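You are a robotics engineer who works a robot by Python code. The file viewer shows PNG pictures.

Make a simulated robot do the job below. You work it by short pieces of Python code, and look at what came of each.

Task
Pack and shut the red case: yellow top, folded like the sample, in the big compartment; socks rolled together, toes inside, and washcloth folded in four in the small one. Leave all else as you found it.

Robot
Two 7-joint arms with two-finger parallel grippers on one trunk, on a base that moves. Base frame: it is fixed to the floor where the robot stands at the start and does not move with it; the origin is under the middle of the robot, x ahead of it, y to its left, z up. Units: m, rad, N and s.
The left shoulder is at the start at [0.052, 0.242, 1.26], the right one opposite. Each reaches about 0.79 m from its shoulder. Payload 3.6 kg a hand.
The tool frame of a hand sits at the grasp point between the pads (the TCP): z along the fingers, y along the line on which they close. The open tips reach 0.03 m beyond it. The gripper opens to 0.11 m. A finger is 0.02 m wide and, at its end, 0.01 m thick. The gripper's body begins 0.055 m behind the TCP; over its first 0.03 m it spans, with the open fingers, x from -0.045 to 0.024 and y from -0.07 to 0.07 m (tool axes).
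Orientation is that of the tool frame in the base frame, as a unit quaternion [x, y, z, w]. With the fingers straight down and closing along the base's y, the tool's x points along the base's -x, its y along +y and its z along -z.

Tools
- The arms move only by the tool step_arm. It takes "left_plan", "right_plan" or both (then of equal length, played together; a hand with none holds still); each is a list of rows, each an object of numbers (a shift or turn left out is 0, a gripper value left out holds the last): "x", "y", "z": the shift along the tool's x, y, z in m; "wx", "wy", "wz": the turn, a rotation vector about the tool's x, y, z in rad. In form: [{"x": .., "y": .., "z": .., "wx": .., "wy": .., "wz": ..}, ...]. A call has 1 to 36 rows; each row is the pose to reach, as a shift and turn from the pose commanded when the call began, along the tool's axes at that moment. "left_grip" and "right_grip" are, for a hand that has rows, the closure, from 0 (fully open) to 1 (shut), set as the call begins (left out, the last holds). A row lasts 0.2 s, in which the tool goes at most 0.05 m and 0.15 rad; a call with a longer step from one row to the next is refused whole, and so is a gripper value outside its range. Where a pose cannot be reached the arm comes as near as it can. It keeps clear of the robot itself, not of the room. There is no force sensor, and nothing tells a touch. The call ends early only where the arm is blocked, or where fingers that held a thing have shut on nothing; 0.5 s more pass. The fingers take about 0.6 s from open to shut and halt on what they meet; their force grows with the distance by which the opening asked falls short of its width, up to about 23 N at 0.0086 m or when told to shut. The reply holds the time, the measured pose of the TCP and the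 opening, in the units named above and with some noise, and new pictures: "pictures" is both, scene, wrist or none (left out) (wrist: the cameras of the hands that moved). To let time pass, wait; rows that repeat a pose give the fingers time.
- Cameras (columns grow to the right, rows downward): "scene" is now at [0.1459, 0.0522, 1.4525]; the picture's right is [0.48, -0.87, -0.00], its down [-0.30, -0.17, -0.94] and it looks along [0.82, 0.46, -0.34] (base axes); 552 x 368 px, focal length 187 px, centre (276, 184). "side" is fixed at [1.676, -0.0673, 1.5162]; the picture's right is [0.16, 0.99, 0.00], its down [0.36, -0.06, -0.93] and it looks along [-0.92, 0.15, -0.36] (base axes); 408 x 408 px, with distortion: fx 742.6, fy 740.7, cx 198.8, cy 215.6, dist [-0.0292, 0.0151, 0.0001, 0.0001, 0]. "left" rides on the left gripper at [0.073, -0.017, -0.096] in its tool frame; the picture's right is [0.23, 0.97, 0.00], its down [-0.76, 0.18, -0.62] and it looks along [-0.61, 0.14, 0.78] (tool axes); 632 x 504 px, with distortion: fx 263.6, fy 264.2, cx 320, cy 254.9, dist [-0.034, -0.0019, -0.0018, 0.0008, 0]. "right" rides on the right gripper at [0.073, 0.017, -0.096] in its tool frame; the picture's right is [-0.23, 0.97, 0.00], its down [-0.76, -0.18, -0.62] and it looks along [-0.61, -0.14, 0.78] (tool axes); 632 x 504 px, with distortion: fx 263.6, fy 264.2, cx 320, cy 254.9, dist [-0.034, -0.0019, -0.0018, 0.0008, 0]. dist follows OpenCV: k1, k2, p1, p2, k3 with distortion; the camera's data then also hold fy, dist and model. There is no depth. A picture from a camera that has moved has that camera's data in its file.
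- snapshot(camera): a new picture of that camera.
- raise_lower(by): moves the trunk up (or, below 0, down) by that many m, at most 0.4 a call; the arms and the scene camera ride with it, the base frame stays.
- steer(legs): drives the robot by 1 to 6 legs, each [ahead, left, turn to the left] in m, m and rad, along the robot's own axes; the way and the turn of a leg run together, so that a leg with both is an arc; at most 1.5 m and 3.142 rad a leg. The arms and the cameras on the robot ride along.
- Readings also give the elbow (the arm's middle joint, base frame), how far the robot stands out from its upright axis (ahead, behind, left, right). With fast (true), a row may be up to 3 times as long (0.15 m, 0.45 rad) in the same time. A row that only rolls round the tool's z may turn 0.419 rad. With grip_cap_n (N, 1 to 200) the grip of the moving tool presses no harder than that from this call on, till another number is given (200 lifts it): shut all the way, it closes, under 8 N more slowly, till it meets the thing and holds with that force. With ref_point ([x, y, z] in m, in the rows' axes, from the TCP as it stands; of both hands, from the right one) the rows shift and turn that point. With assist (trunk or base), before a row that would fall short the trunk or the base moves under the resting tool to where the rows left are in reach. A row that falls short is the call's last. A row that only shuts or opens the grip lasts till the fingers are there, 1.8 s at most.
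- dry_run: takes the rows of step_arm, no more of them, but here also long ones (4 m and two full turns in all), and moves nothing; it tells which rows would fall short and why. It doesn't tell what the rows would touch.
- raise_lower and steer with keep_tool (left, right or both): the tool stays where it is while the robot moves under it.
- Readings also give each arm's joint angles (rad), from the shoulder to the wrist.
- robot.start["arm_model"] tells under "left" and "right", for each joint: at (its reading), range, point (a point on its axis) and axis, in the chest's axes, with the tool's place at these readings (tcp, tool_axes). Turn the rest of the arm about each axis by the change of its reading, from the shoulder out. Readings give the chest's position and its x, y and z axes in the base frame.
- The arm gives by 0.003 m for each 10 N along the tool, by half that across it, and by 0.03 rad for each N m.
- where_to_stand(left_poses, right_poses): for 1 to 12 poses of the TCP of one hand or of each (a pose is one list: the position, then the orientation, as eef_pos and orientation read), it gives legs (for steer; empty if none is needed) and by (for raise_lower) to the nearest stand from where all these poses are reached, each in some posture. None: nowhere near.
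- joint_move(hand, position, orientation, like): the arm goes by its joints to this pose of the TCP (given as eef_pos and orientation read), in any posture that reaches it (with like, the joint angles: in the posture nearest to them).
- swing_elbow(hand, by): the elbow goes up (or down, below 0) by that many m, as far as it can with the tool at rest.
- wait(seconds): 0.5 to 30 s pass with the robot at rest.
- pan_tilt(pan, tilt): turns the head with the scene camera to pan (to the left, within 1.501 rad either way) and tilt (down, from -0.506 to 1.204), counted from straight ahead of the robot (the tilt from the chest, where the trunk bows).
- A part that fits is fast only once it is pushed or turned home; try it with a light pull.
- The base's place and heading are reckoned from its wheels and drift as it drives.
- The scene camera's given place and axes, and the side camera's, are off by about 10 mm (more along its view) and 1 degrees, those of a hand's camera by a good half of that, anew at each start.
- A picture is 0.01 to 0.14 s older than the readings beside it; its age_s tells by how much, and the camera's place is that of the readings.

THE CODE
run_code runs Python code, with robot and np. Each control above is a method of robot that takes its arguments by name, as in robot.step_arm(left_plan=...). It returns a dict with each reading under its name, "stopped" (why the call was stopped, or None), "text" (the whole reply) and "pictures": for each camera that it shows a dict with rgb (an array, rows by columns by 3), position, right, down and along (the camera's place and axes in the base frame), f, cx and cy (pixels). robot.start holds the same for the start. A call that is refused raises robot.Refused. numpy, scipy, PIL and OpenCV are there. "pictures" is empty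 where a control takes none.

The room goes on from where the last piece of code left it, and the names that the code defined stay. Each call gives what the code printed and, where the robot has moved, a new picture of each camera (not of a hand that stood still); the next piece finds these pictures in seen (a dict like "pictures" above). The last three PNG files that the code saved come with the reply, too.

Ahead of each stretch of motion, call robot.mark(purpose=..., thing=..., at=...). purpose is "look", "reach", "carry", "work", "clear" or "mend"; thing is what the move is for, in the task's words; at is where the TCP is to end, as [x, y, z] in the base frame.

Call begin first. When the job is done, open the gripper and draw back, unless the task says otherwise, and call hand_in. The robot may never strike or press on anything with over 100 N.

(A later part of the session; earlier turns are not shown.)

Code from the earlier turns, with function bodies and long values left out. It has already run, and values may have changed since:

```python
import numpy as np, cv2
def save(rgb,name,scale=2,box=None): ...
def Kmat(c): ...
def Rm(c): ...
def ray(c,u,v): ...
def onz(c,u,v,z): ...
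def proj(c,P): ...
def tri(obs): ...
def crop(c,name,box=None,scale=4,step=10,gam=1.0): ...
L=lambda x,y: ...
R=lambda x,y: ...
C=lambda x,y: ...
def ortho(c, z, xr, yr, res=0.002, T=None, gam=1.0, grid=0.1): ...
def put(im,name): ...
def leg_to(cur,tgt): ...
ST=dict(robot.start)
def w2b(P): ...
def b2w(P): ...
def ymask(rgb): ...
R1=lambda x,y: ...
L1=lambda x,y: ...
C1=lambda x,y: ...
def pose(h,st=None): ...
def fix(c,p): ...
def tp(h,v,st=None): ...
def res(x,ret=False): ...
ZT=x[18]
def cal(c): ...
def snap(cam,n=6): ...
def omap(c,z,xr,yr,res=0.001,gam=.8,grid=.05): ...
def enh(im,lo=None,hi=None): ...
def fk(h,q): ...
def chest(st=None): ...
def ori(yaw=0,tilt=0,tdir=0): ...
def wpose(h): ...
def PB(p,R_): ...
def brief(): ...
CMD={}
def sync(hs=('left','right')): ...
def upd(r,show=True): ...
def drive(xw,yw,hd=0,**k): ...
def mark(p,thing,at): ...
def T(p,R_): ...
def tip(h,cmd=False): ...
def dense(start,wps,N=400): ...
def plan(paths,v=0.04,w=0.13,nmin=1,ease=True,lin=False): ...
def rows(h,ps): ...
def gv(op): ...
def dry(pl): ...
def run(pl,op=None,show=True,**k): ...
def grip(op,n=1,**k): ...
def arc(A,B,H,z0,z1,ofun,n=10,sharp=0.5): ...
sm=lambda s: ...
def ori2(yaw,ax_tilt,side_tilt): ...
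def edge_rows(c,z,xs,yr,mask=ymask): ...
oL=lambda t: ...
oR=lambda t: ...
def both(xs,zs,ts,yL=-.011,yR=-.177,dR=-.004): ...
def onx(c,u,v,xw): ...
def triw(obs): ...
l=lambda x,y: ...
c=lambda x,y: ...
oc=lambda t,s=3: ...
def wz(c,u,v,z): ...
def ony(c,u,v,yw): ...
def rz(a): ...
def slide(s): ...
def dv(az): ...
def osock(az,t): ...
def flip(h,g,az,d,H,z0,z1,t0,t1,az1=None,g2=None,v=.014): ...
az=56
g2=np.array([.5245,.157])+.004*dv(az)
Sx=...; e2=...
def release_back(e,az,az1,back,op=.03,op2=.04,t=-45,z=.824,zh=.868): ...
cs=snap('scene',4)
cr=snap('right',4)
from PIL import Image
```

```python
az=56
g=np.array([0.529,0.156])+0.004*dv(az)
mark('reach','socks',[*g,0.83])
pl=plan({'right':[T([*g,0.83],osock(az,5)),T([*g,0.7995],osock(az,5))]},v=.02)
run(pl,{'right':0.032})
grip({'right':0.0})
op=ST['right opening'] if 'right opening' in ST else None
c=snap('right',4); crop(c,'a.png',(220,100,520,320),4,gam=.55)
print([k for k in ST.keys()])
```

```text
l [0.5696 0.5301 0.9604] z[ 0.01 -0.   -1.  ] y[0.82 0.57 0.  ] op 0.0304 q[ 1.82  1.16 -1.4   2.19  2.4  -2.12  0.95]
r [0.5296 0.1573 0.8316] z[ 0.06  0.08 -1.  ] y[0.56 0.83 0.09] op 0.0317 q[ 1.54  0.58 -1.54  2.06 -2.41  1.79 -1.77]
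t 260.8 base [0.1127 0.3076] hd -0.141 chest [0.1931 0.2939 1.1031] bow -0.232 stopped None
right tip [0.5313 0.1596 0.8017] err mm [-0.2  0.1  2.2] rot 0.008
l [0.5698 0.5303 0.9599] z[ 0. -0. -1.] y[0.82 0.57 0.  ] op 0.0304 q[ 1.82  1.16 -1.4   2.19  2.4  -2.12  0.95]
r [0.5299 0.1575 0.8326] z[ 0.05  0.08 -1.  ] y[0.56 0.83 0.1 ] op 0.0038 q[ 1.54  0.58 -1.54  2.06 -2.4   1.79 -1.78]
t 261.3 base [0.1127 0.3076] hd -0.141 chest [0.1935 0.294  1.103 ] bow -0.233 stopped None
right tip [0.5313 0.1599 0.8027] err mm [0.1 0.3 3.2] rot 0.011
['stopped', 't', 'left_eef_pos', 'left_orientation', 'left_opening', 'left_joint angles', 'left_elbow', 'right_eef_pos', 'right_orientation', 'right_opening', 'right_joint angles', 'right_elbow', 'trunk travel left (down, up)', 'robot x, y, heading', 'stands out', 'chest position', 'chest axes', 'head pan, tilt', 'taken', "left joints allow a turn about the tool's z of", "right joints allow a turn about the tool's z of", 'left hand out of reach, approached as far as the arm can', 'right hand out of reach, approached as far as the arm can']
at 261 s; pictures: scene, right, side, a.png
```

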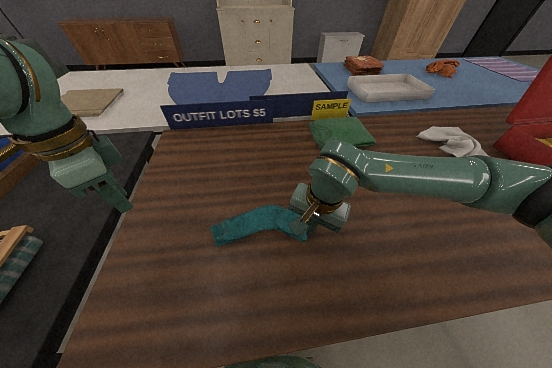

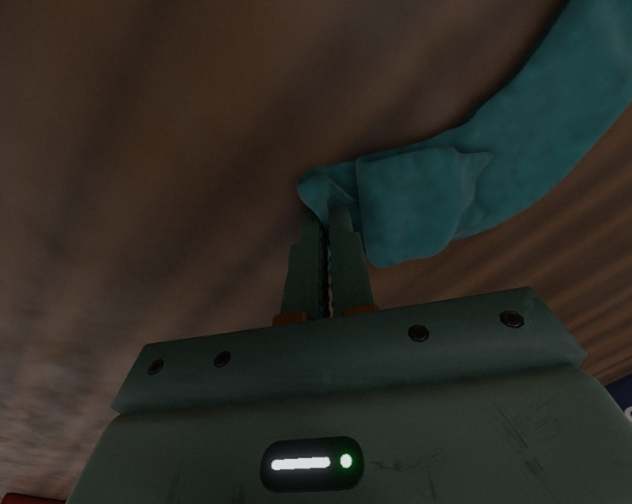

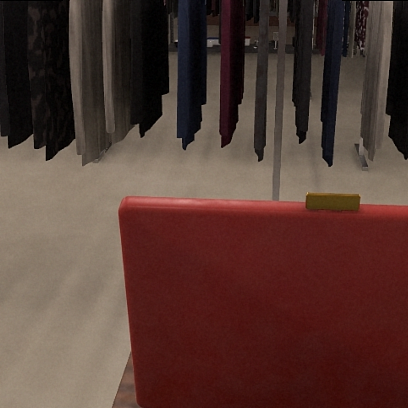

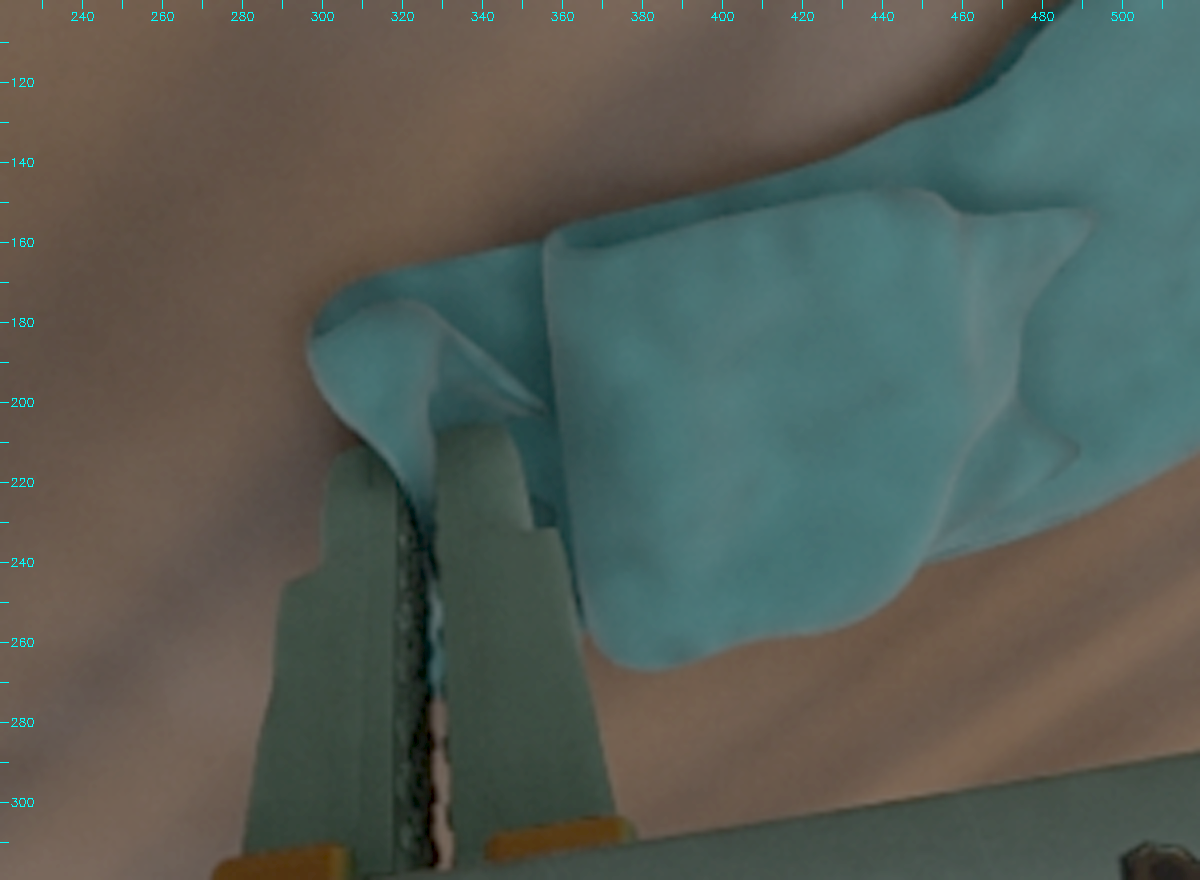

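```python
pl,e=flip('right',g,56,0.078,0.034,0.803,0.826,5,-45,az1=58)
mark('work','socks',[*e,0.85])
run(pl)
S={k:snap(k,5) for k in('right','scene')}
crop(S['right'],'a.png',(180,80,520,340),3,gam=.55)
crop(S['scene'],'b.png',(200,160,360,270),7,gam=.6)
print(e)
```

```text
l [0.5702 0.5302 0.9599] z[ 0. -0. -1.] y[0.82 0.57 0.  ] op 0.0304 q[ 1.82  1.16 -1.4   2.19  2.41 -2.12  0.95]
r [0.585  0.2428 0.8471] z[-0.38 -0.59 -0.71] y[ 0.38  0.6  -0.7 ] op 0.0036 q[ 1.83 -0.4  -2.21  0.78 -2.1   2.5  -2.63]
t 263.8 base [0.1128 0.3075] hd -0.141 chest [0.1945 0.2944 1.1026] bow -0.234 stopped None
right tip [0.5736 0.225  0.8257] err mm [ 0.   0.  -0.1] rot 0.010
[0.5737 0.2247]
at 264 s; pictures: scene, right, side, a.png, b.png
```

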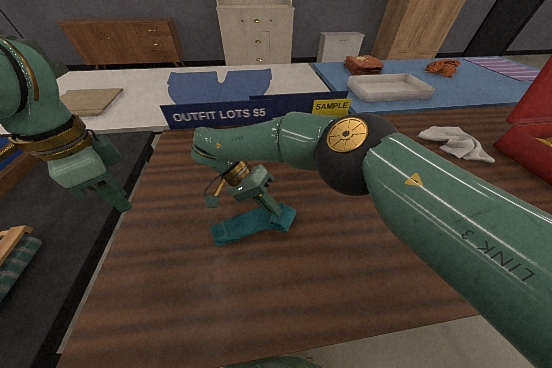

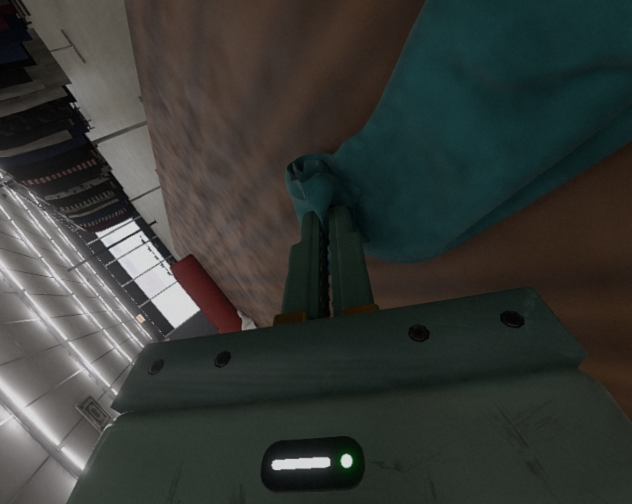

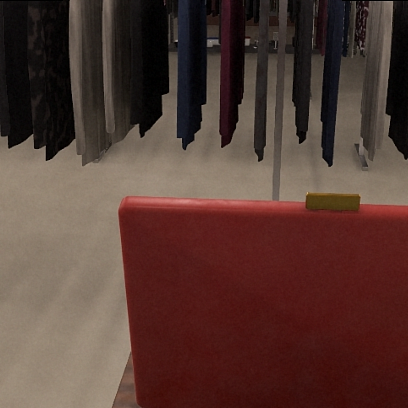

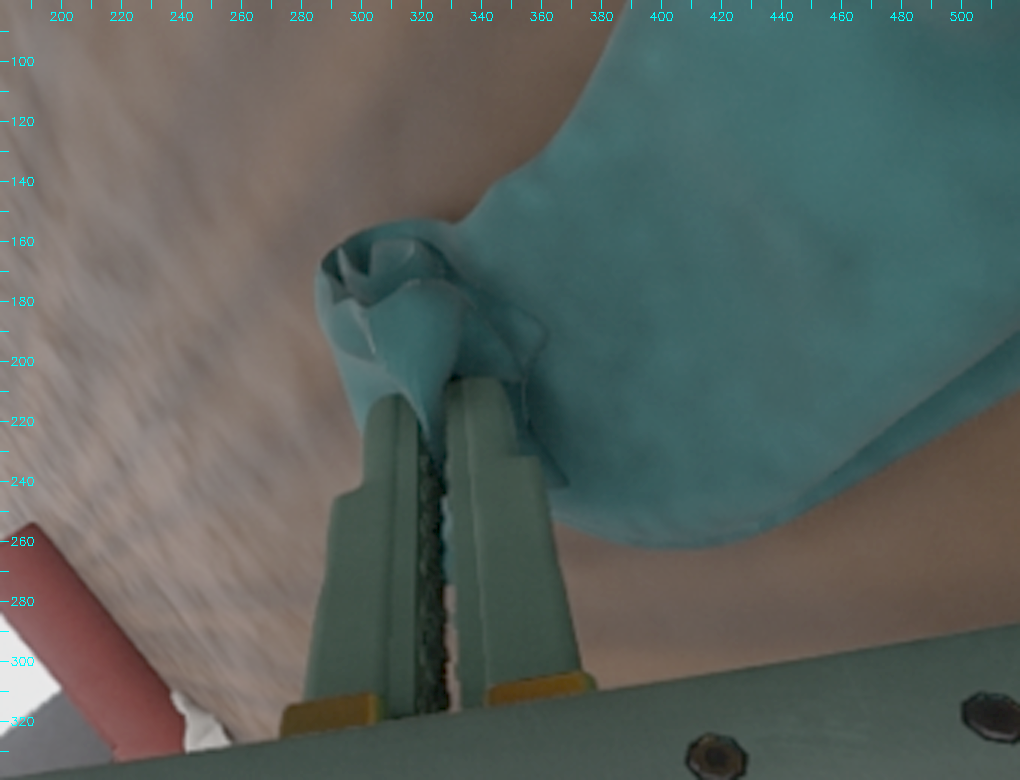

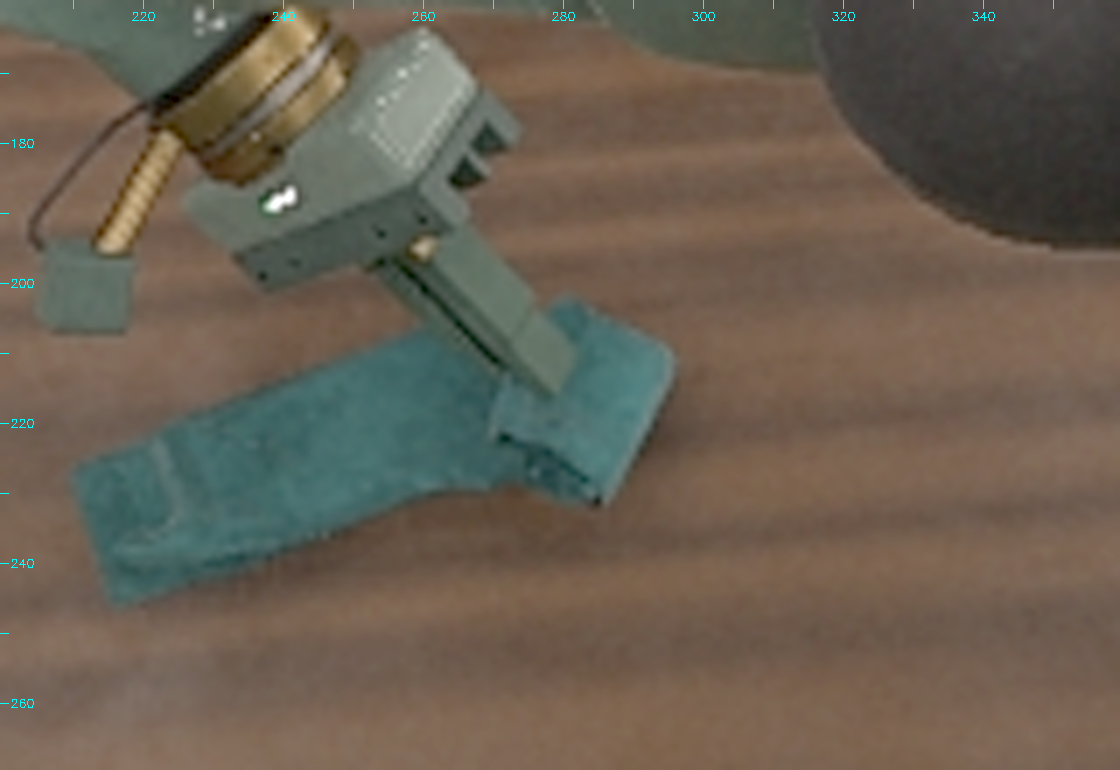

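```python
e2=e+0.009*dv(60)
mark('work','socks',[*e2,0.845])
run(plan({'right':[T([*e2,0.821],osock(58,-45))]}),show=False)
back=g+0.045*dv(57)
S=release_back(e2,58,58,back,op=.028,op2=.045,z=.821,zh=.872)
crop(S['scene'],'c.png',(200,160,360,270),7,gam=.6)
```

```text
l [0.57   0.5302 0.9599] z[ 0. -0. -1.] y[0.82 0.57 0.  ] op 0.0304 q[ 1.82  1.16 -1.4   2.19  2.41 -2.12  0.95]
r [0.5918 0.255  0.8493] z[-0.37 -0.59 -0.72] y[ 0.38  0.61 -0.7 ] op 0.0445 q[ 1.71 -0.41 -1.95  0.66 -2.71  2.85 -2.95]
t 266.7 base [0.1127 0.3076] hd -0.141 chest [0.1943 0.2942 1.1024] bow -0.234 stopped None
right tip [0.5808 0.2372 0.8278] err mm [ 37.7  60.6 -52.5] rot 0.877
at 267 s; pictures: scene, right, side, a.png, b.png, c.png
```

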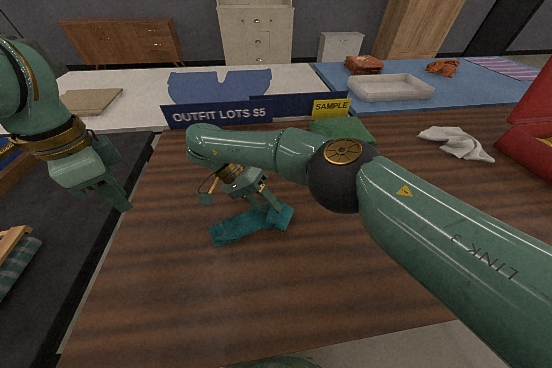

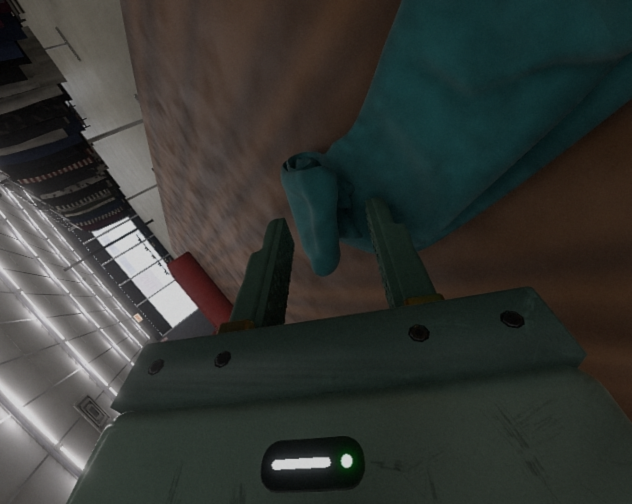

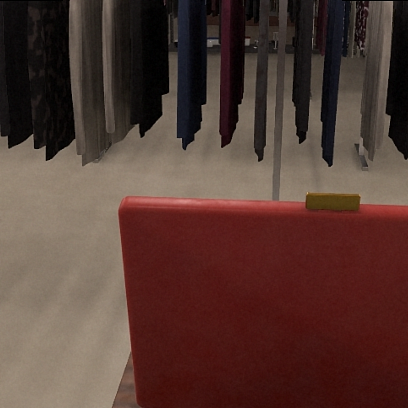

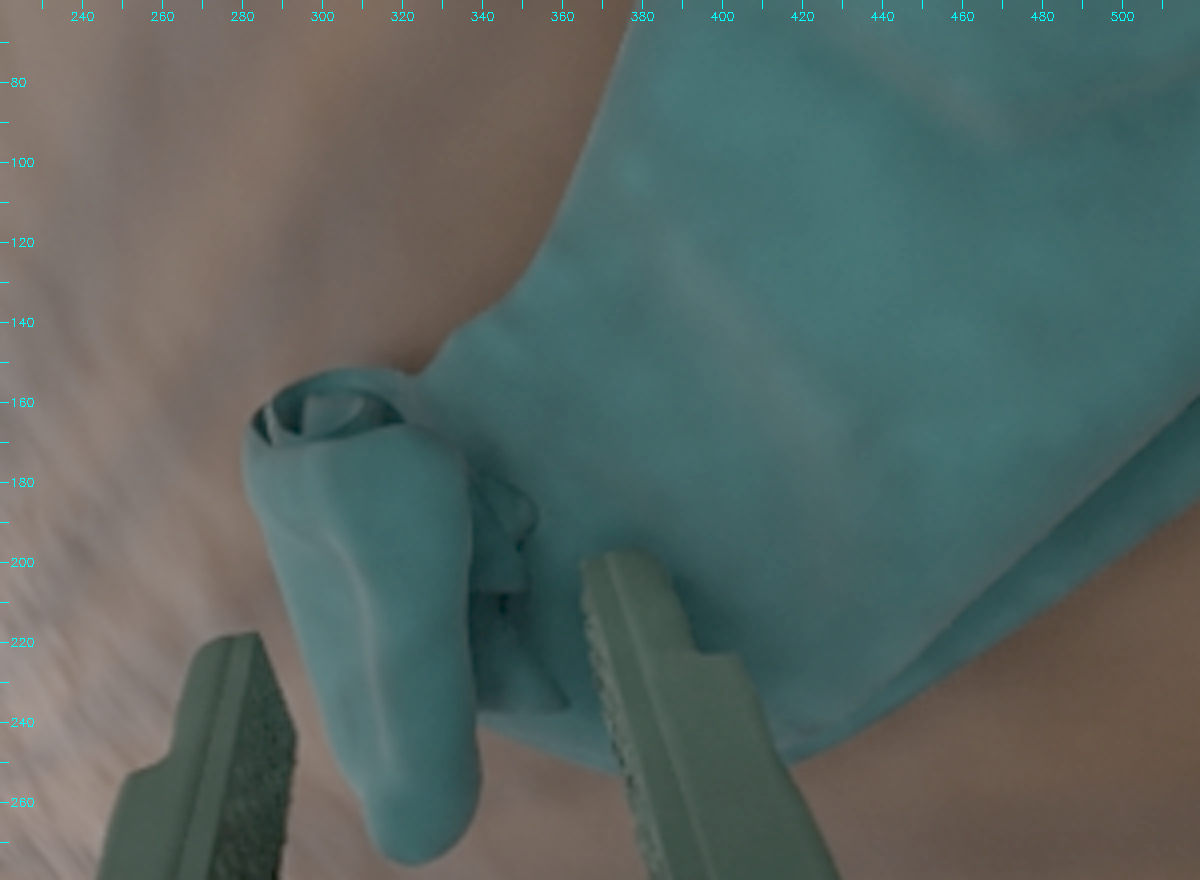

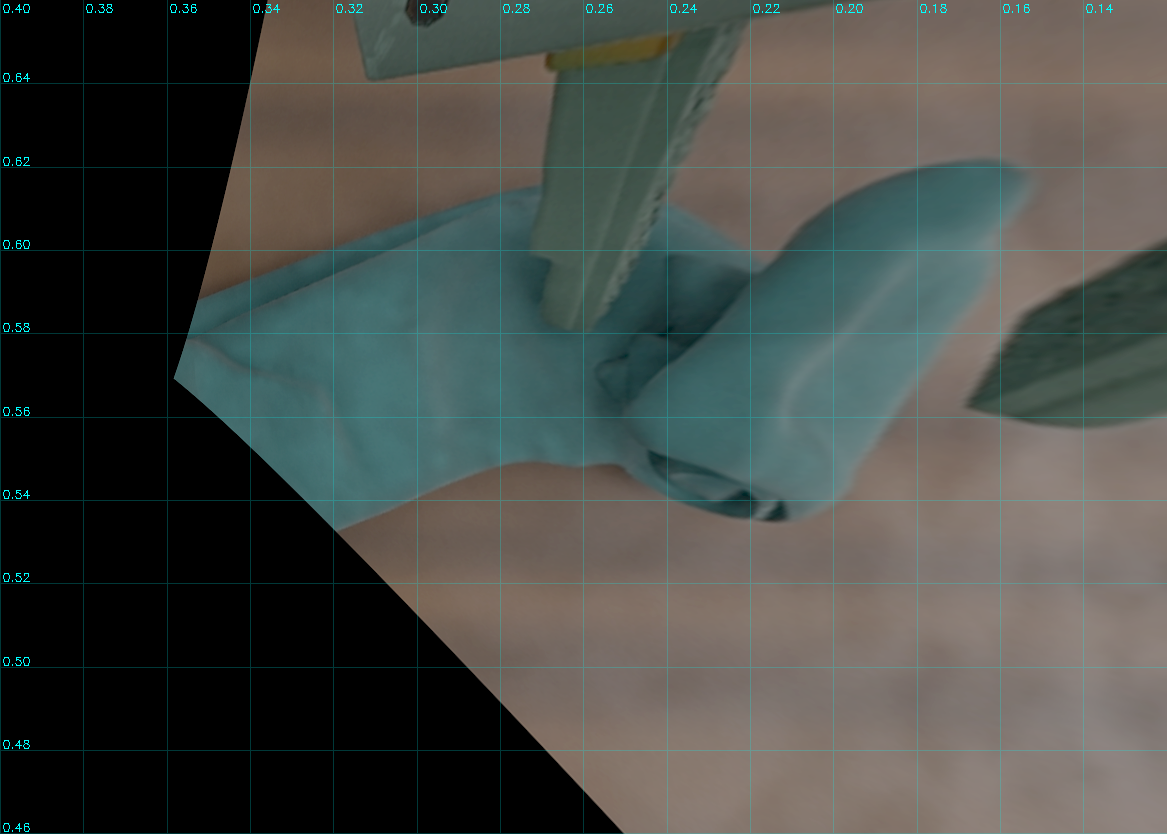

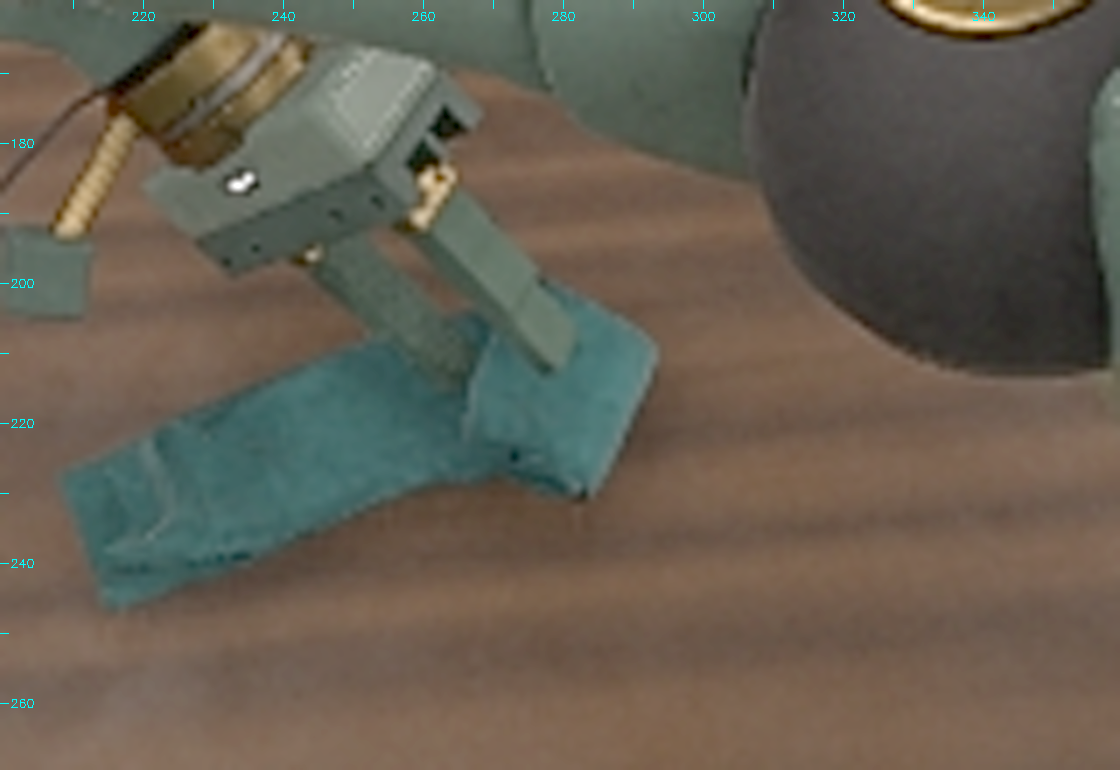

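```python
sync(['right'])
print({k:ST[k] for k in ST if 'reach' in k or 'allow' in k})
for h in('left','right'): print(h,[np.round(j['range'],2).tolist() for j in robot.start['arm_model'][h]['joints']] if 'joints' in robot.start['arm_model'][h] else list(robot.start['arm_model'][h].keys()))
t0=tip('right',True); print(t0)
pl=plan({'right':[T([*(t0[:2]+.004*dv(58)),0.842],osock(58,-36)),T([*(t0[:2]+0.0*dv(58)),0.872],osock(58,-18)),T([0.55,0.12,0.90],osock(58,0))]},v=.03)
dry(pl)
cs=S['scene']; cr=S['right']
put(omap(cs,ZT+.012,(0.46,.66),(0.14,0.44),0.0003,gam=.6,grid=.02),'b.png')
print('rear near',triw([(cs,283,230.5),(cr,284,166)]))
print('front near',triw([(cs,266,222),(cr,337,178)]))
print('rear far', wz(cs,293.5,209.5,ZT+.02), 'front far',wz(cs,278,200,ZT+.025))
```

```text
{"left joints allow a turn about the tool's z of": [4.538, -2.269], "right joints allow a turn about the tool's z of": [5.934, -0.175], 'left hand out of reach, approached as far as the arm can': 'row 4 (row 4: joint 5 at its end (1 is at the shoulder); short by 0.004 m and 0.0 rad)', 'right hand out of reach, approached as far as the arm can': 'row 1 (row 1: joint 2, 6 at its end (1 is at the shoulder); short by 0.008 m and 0.017 rad)'}
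left ['at', 'range', 'point', 'axis', 'slides', 'tcp', 'tool_axes']
right ['at', 'range', 'point', 'axis', 'slides', 'tcp', 'tool_axes']
[0.5808 0.2372 0.8278]
DRY 10 every row is in reach
rear near (array([0.5337, 0.2176, 0.8151]), [array([ 0.6, -1.7]), array([ 0.1, -7.3])])
front near (array([0.5601, 0.256 , 0.8172]), [array([ 0.5, -1.5]), array([ 0.5, -7.6])])
rear far [0.5819 0.1841 0.8191] front far [0.6132 0.2198 0.8241]
at 267 s; pictures: scene, side, b.png
```

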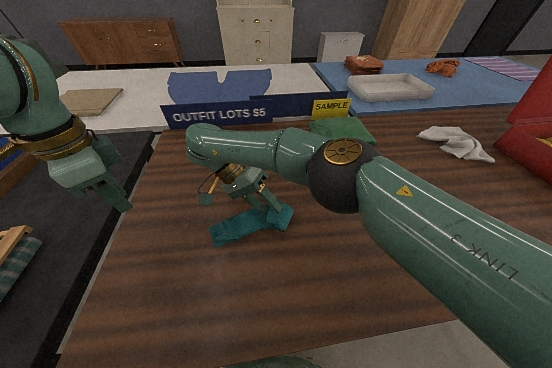

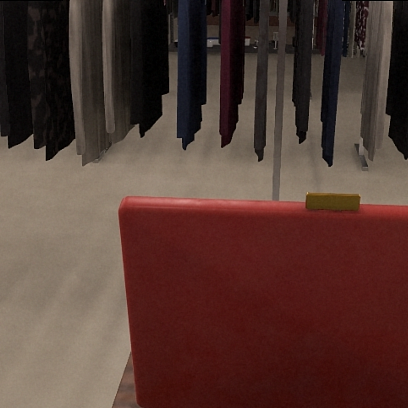

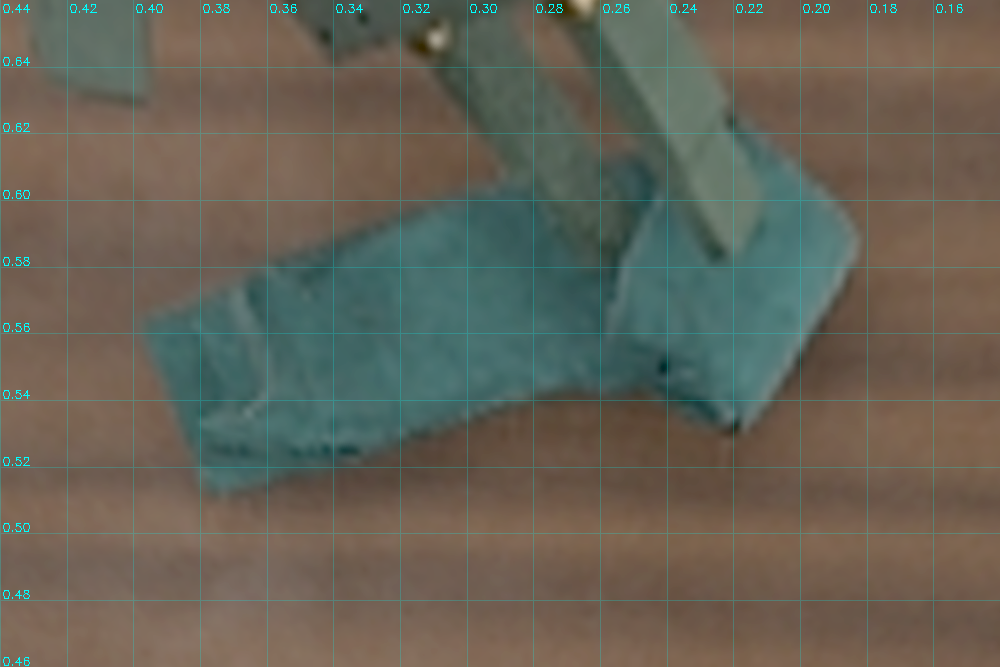

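```python
t0=tip('right',True); l0=tip('left',True)
g=np.array([0.558,0.2015])+0.007*dv(56)
plA=plan({'right':[T([*(t0[:2]+.005*dv(58)),0.842],osock(58,-37)),T([*(t0[:2]+0.002*dv(58)),0.872],osock(58,-20)),T([0.565,0.16,0.90],osock(58,-5)),T([0.54,0.02,0.92],osock(70,0)),T([0.52,-0.08,0.93],osock(80,0))],
 'left':[T(l0+[0,0,.001],ori(-55)),T(l0+[0,0,.002],ori(-55)),T([0.565,0.47,0.925],ori(-50)),T([0.56,0.31,0.90],osock(52,4)),T([*g,0.862],osock(56,8))]},v=.035)
dry(plA)
# whole left path incl. flip
sv=dict(CMD)
pl1=plan({'left':[T([0.56,0.31,0.90],osock(52,4)),T([*g,0.862],osock(56,8)),T([*g,0.803],osock(56,8))]+arc(g,np.array([0.565,0.305]),0.045,0.803,0.832,lambda s:osock(56+52*s,8-58*s),8,.5)},v=.04,w=.15)
dry(pl1)
```

```text
DRY 15 every row is in reach
DRY 21 left hand would fall short: row 5, 6, 7, 8, 9, 10, 11, 12, 13, 14, 15, 16, 17, 18, 19, 20, 21 (row 5: the arm would meet the other arm; short by 0.018 m and 0.017 rad; another posture of the arm reaches the last pose; with assist the robot looks for a place from which the rows are in reach)
at 267 s; pictures: scene, side
```

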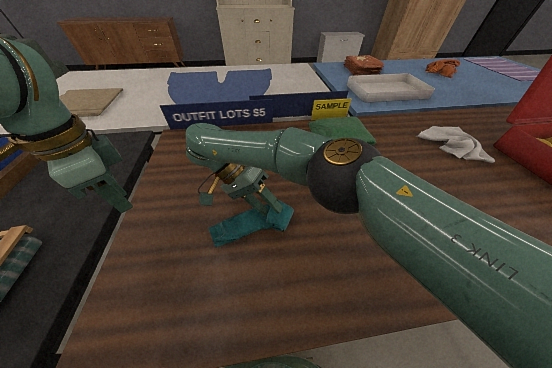

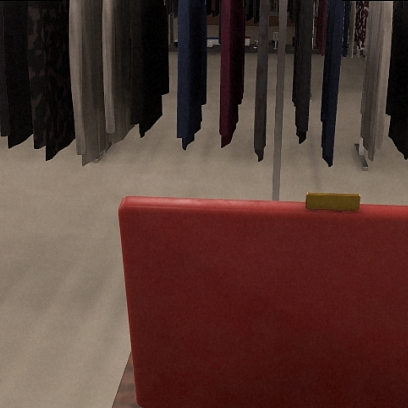

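```python
mark('reach','socks',[*g,0.89])
run(plA,{'left':0.034})
S={k:snap(k,6) for k in('left','scene')}
crop(S['left'],'a.png',(200,60,500,280),4,gam=.55)
put(omap(S['left'],ZT+.016,(0.48,.66),(0.14,0.42),0.00024,gam=.55,grid=.02),'b.png')
put(omap(S['scene'],ZT+.012,(0.46,.66),(0.14,0.44),0.0003,gam=.6,grid=.02),'c.png')
pl1=plan({'left':[T([*g,0.803],osock(56,8))]+arc(g,np.array([0.565,0.305]),0.045,0.803,0.832,lambda s:osock(56+52*s,8-58*s),8,.5)},v=.04,w=.15)
dry(pl1)
```

```text
l [0.56   0.2039 0.8923] z[ 0.08  0.12 -0.99] y[0.55 0.82 0.14] op 0.0344 q[ 1.83  0.04 -1.66  1.61  2.18 -1.97  1.76]
r [ 0.5192 -0.0808  0.9602] z[-0.  0. -1.] y[0.18 0.98 0.  ] op 0.0445 q[ 1.84  1.19 -1.44  2.03 -2.21  2.12 -2.98]
t 270.7 base [0.1127 0.3076] hd -0.141 chest [0.1944 0.294  1.1027] bow -0.234 stopped None
right tip [ 0.5192 -0.0807  0.9302] err mm [-0.8 -0.8  0.2] rot 0.005
left tip [0.5624 0.2074 0.8626] err mm [0.4 0.1 0.6] rot 0.005
DRY 12 every row is in reach
at 271 s; pictures: scene, right, left, side, a.png, b.png, c.png
```

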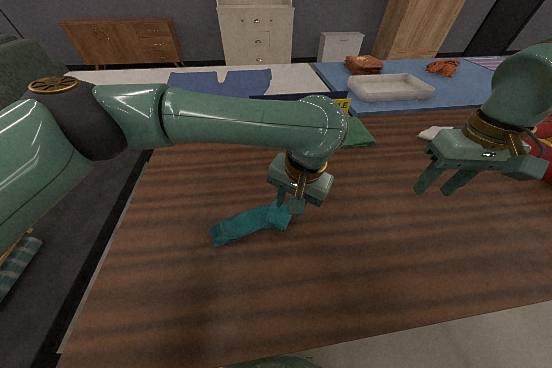

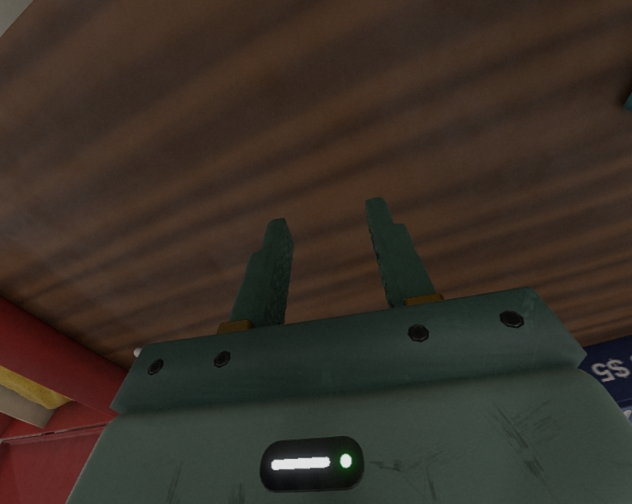

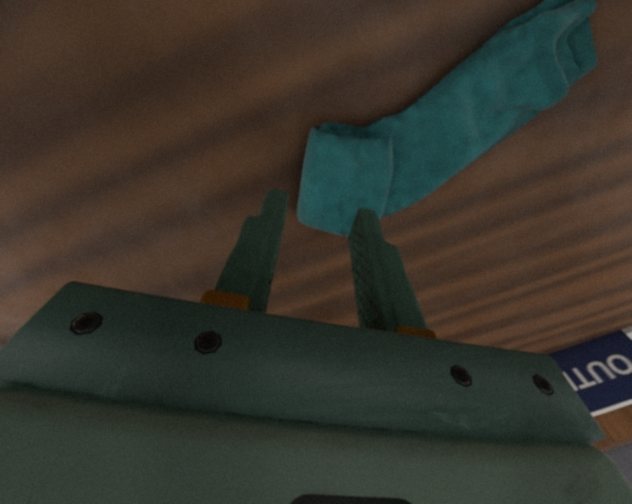

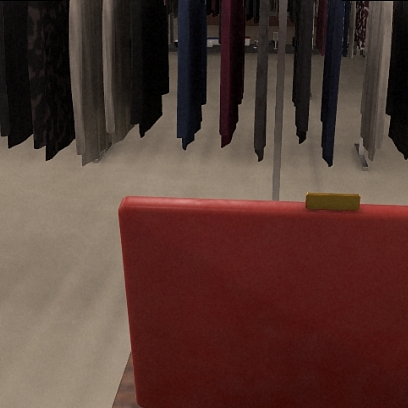

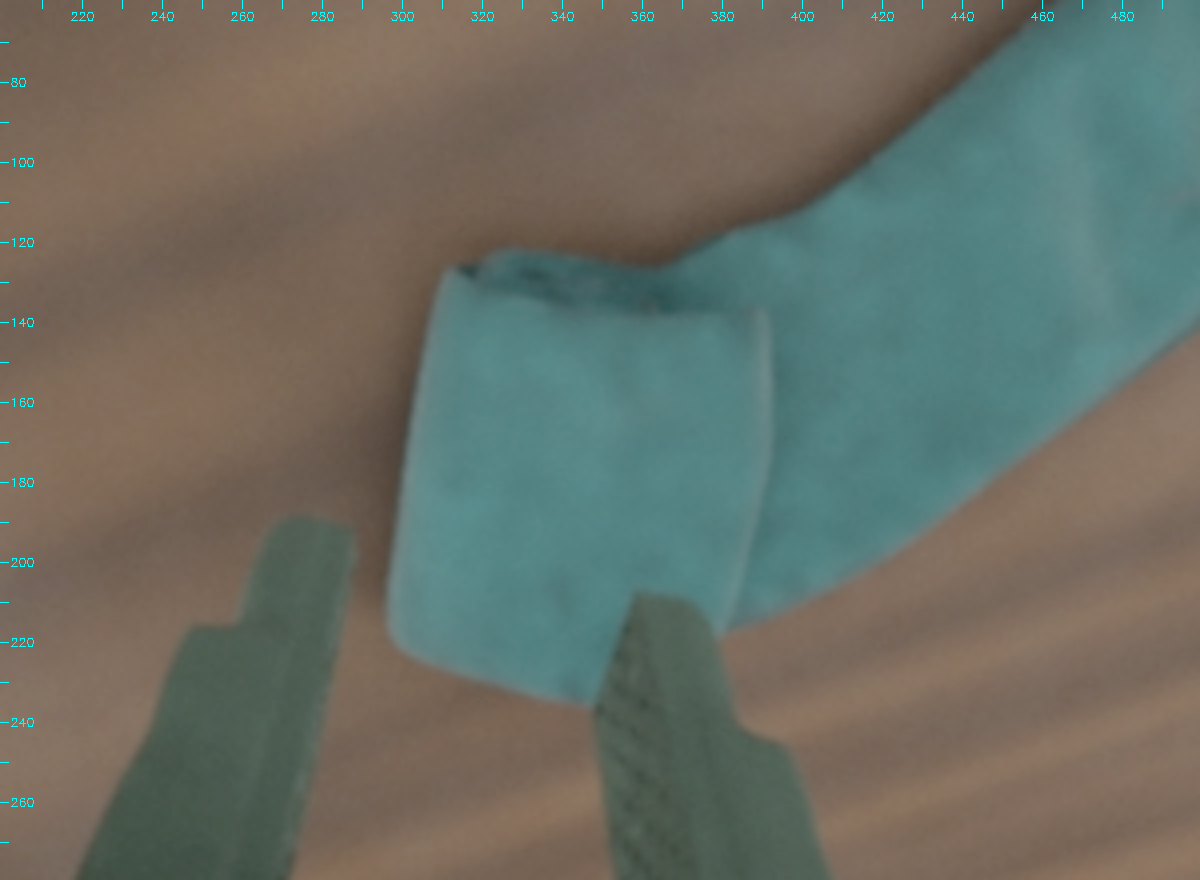

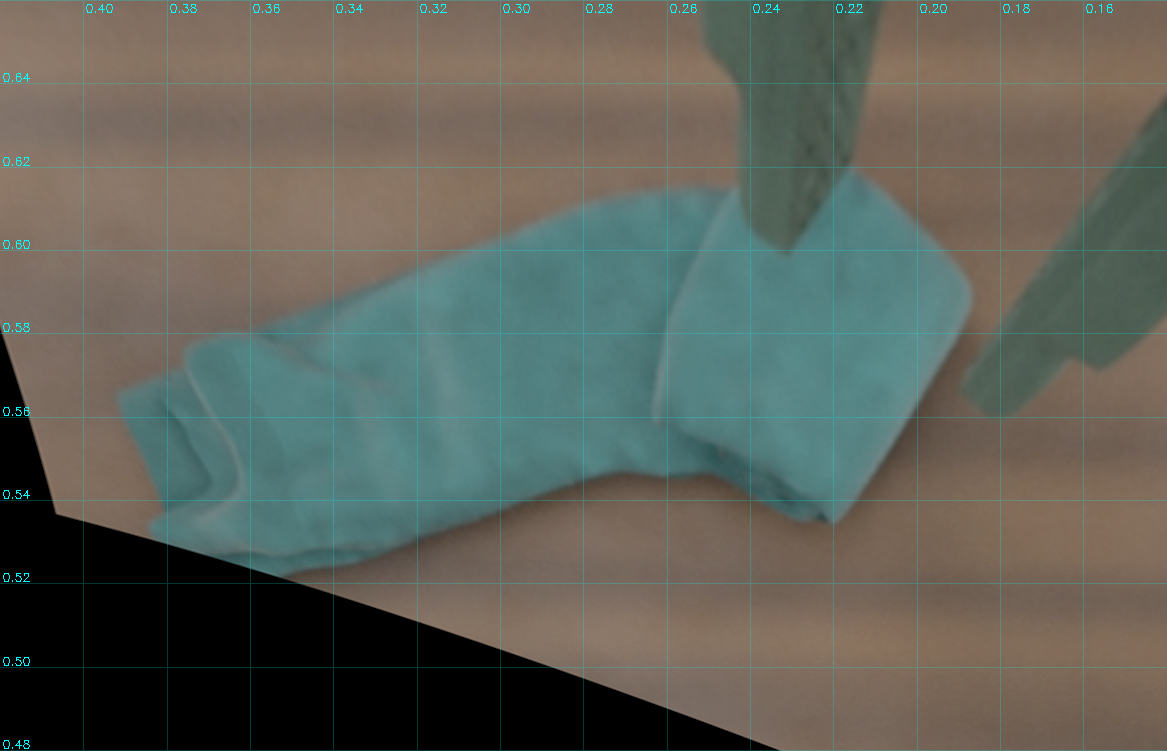

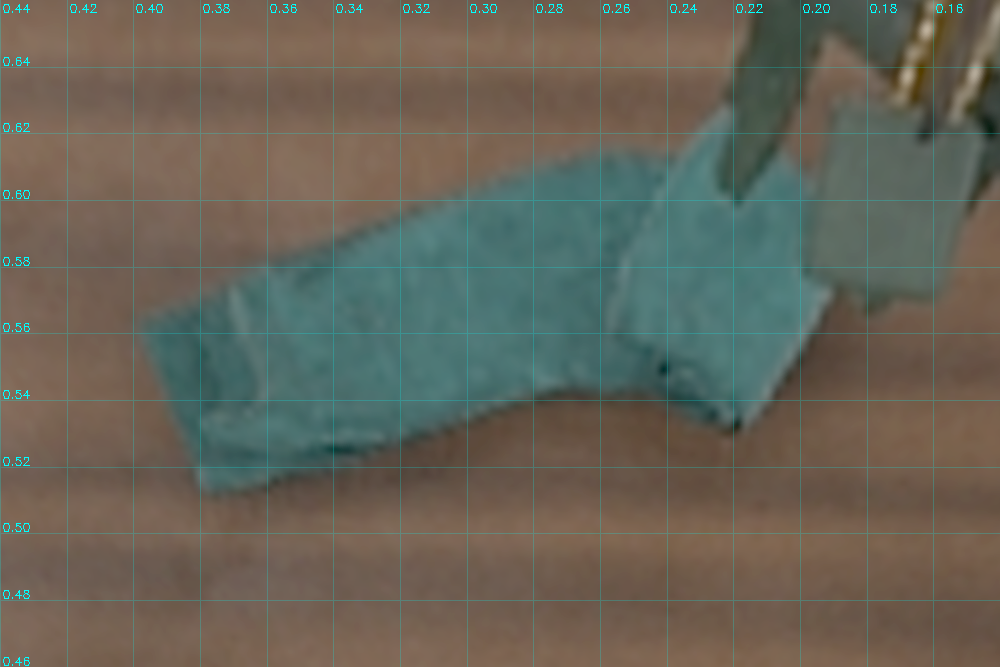

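```python
g=np.array([0.5615,0.2035])+0.007*dv(57)
mark('reach','socks',[*g,0.833])
run(plan({'left':[T([*g,0.835],osock(57,8)),T([*g,0.803],osock(57,8))]},v=.02))
grip({'left':0.0})
S={k:snap(k,5) for k in('left','scene')}
crop(S['left'],'a.png',(200,80,500,300),4,gam=.55)
put(omap(S['left'],ZT+.008,(0.48,.66),(0.14,0.42),0.00024,gam=.55,grid=.02),'b.png')
put(omap(S['scene'],ZT+.008,(0.46,.66),(0.14,0.44),0.0003,gam=.6,grid=.02),'c.png')
```

```text
l [0.563  0.2049 0.8362] z[ 0.08  0.12 -0.99] y[0.54 0.83 0.14] op 0.0347 q[ 1.7   0.04 -1.68  1.57  2.02 -1.92  1.74]
r [ 0.5182 -0.0806  0.96  ] z[ 0.  0. -1.] y[0.18 0.98 0.  ] op 0.0445 q[ 1.84  1.19 -1.44  2.03 -2.21  2.12 -2.98]
t 271.8 base [0.1128 0.3075] hd -0.141 chest [0.1938 0.2937 1.1022] bow -0.234 stopped None
left tip [0.5654 0.2084 0.8065] err mm [-0.  -0.9  3.5] rot 0.006
l [0.5632 0.2051 0.8372] z[ 0.09  0.12 -0.99] y[0.54 0.83 0.14] op 0.0048 q[ 1.7   0.04 -1.68  1.57  2.02 -1.92  1.74]
r [ 0.5185 -0.0805  0.9596] z[ 0.  0. -1.] y[0.18 0.98 0.  ] op 0.0445 q[ 1.84  1.19 -1.44  2.03 -2.21  2.12 -2.98]
t 272.5 base [0.1127 0.3076] hd -0.141 chest [0.1941 0.2939 1.102 ] bow -0.234 stopped None
left tip [0.5657 0.2085 0.8075] err mm [ 0.1 -0.8  4.5] rot 0.010
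at 272 s; pictures: scene, left, side, a.png, b.png, c.png
```

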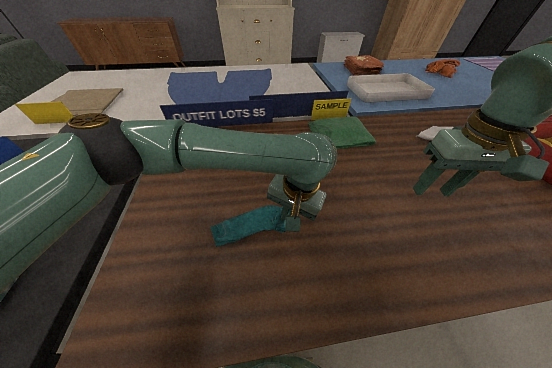

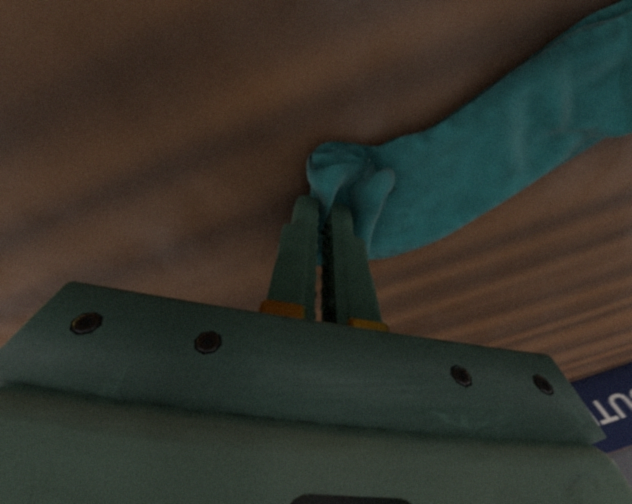

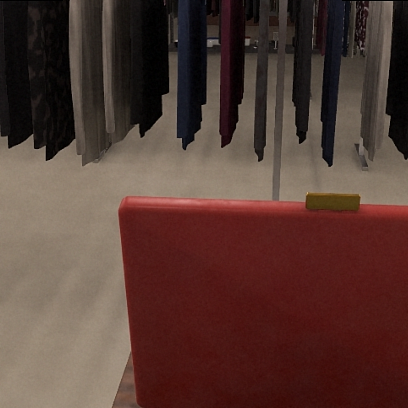

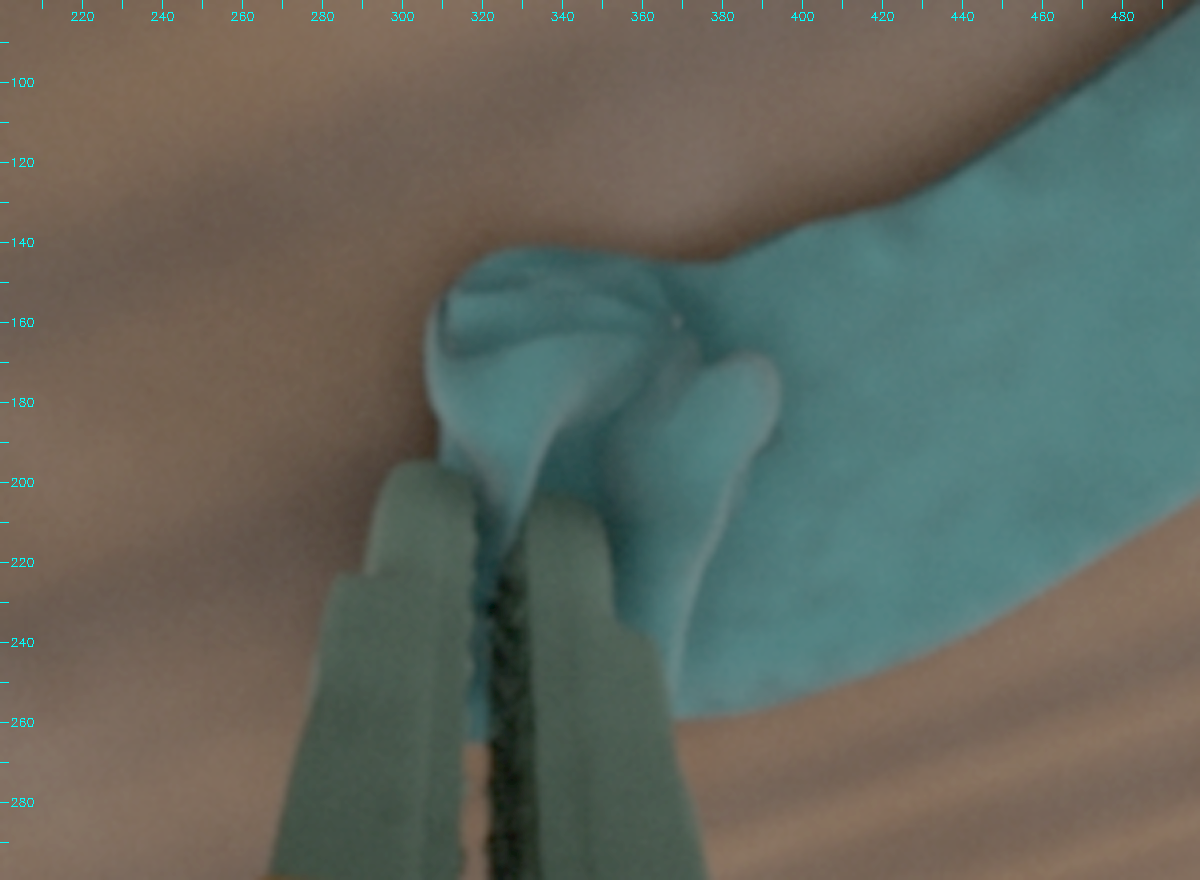

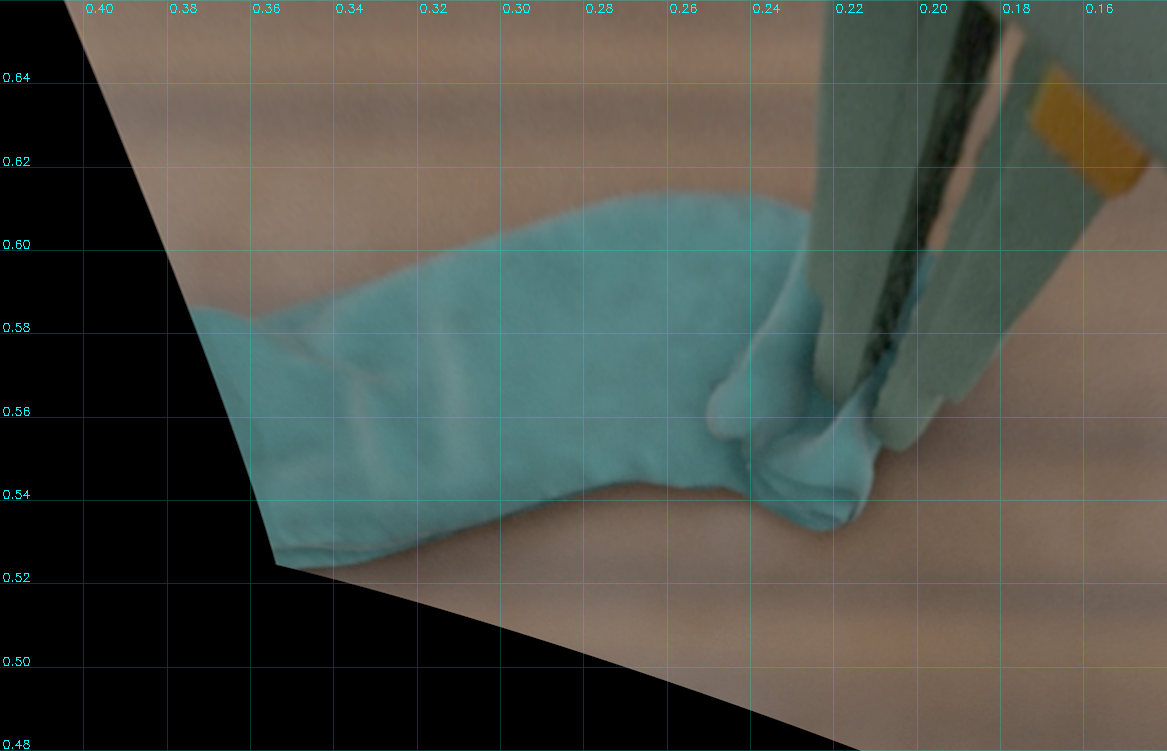

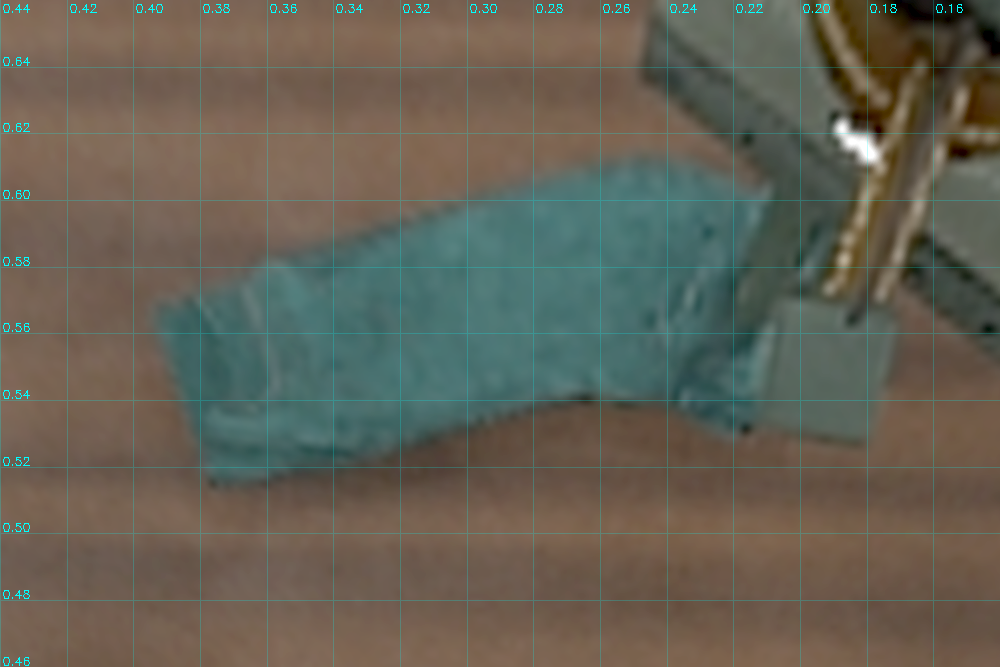

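```python
pl,e=flip('left',g,57,0.08,0.030,0.807,0.826,8,-47,az1=102,g2=(0.574,0.289))
mark('work','socks',[*e,0.847])
run(pl)
S={k:snap(k,5) for k in('left','scene')}
crop(S['left'],'a.png',(180,80,520,340),3,gam=.55)
crop(S['scene'],'b.png',(200,160,320,270),8,gam=.6)
put(omap(S['scene'],ZT+.012,(0.46,.66),(0.14,0.44),0.0003,gam=.6,grid=.02),'c.png')
```

```text
l [0.5696 0.3102 0.8473] z[ 0.15 -0.72 -0.68] y[-0.14  0.66 -0.74] op 0.0036 q[ 1.13  0.87 -1.23  2.18  1.37 -0.96  1.83]
r [ 0.5187 -0.0805  0.9597] z[ 0.  0. -1.] y[0.18 0.98 0.  ] op 0.0445 q[ 1.84  1.19 -1.44  2.03 -2.21  2.12 -2.98]
t 275.4 base [0.1128 0.3075] hd -0.141 chest [0.1944 0.2939 1.1017] bow -0.234 stopped None
left tip [0.5742 0.2886 0.827 ] err mm [ 0.1 -0.3  0.8] rot 0.008
at 276 s; pictures: scene, left, side, a.png, b.png, c.png
```

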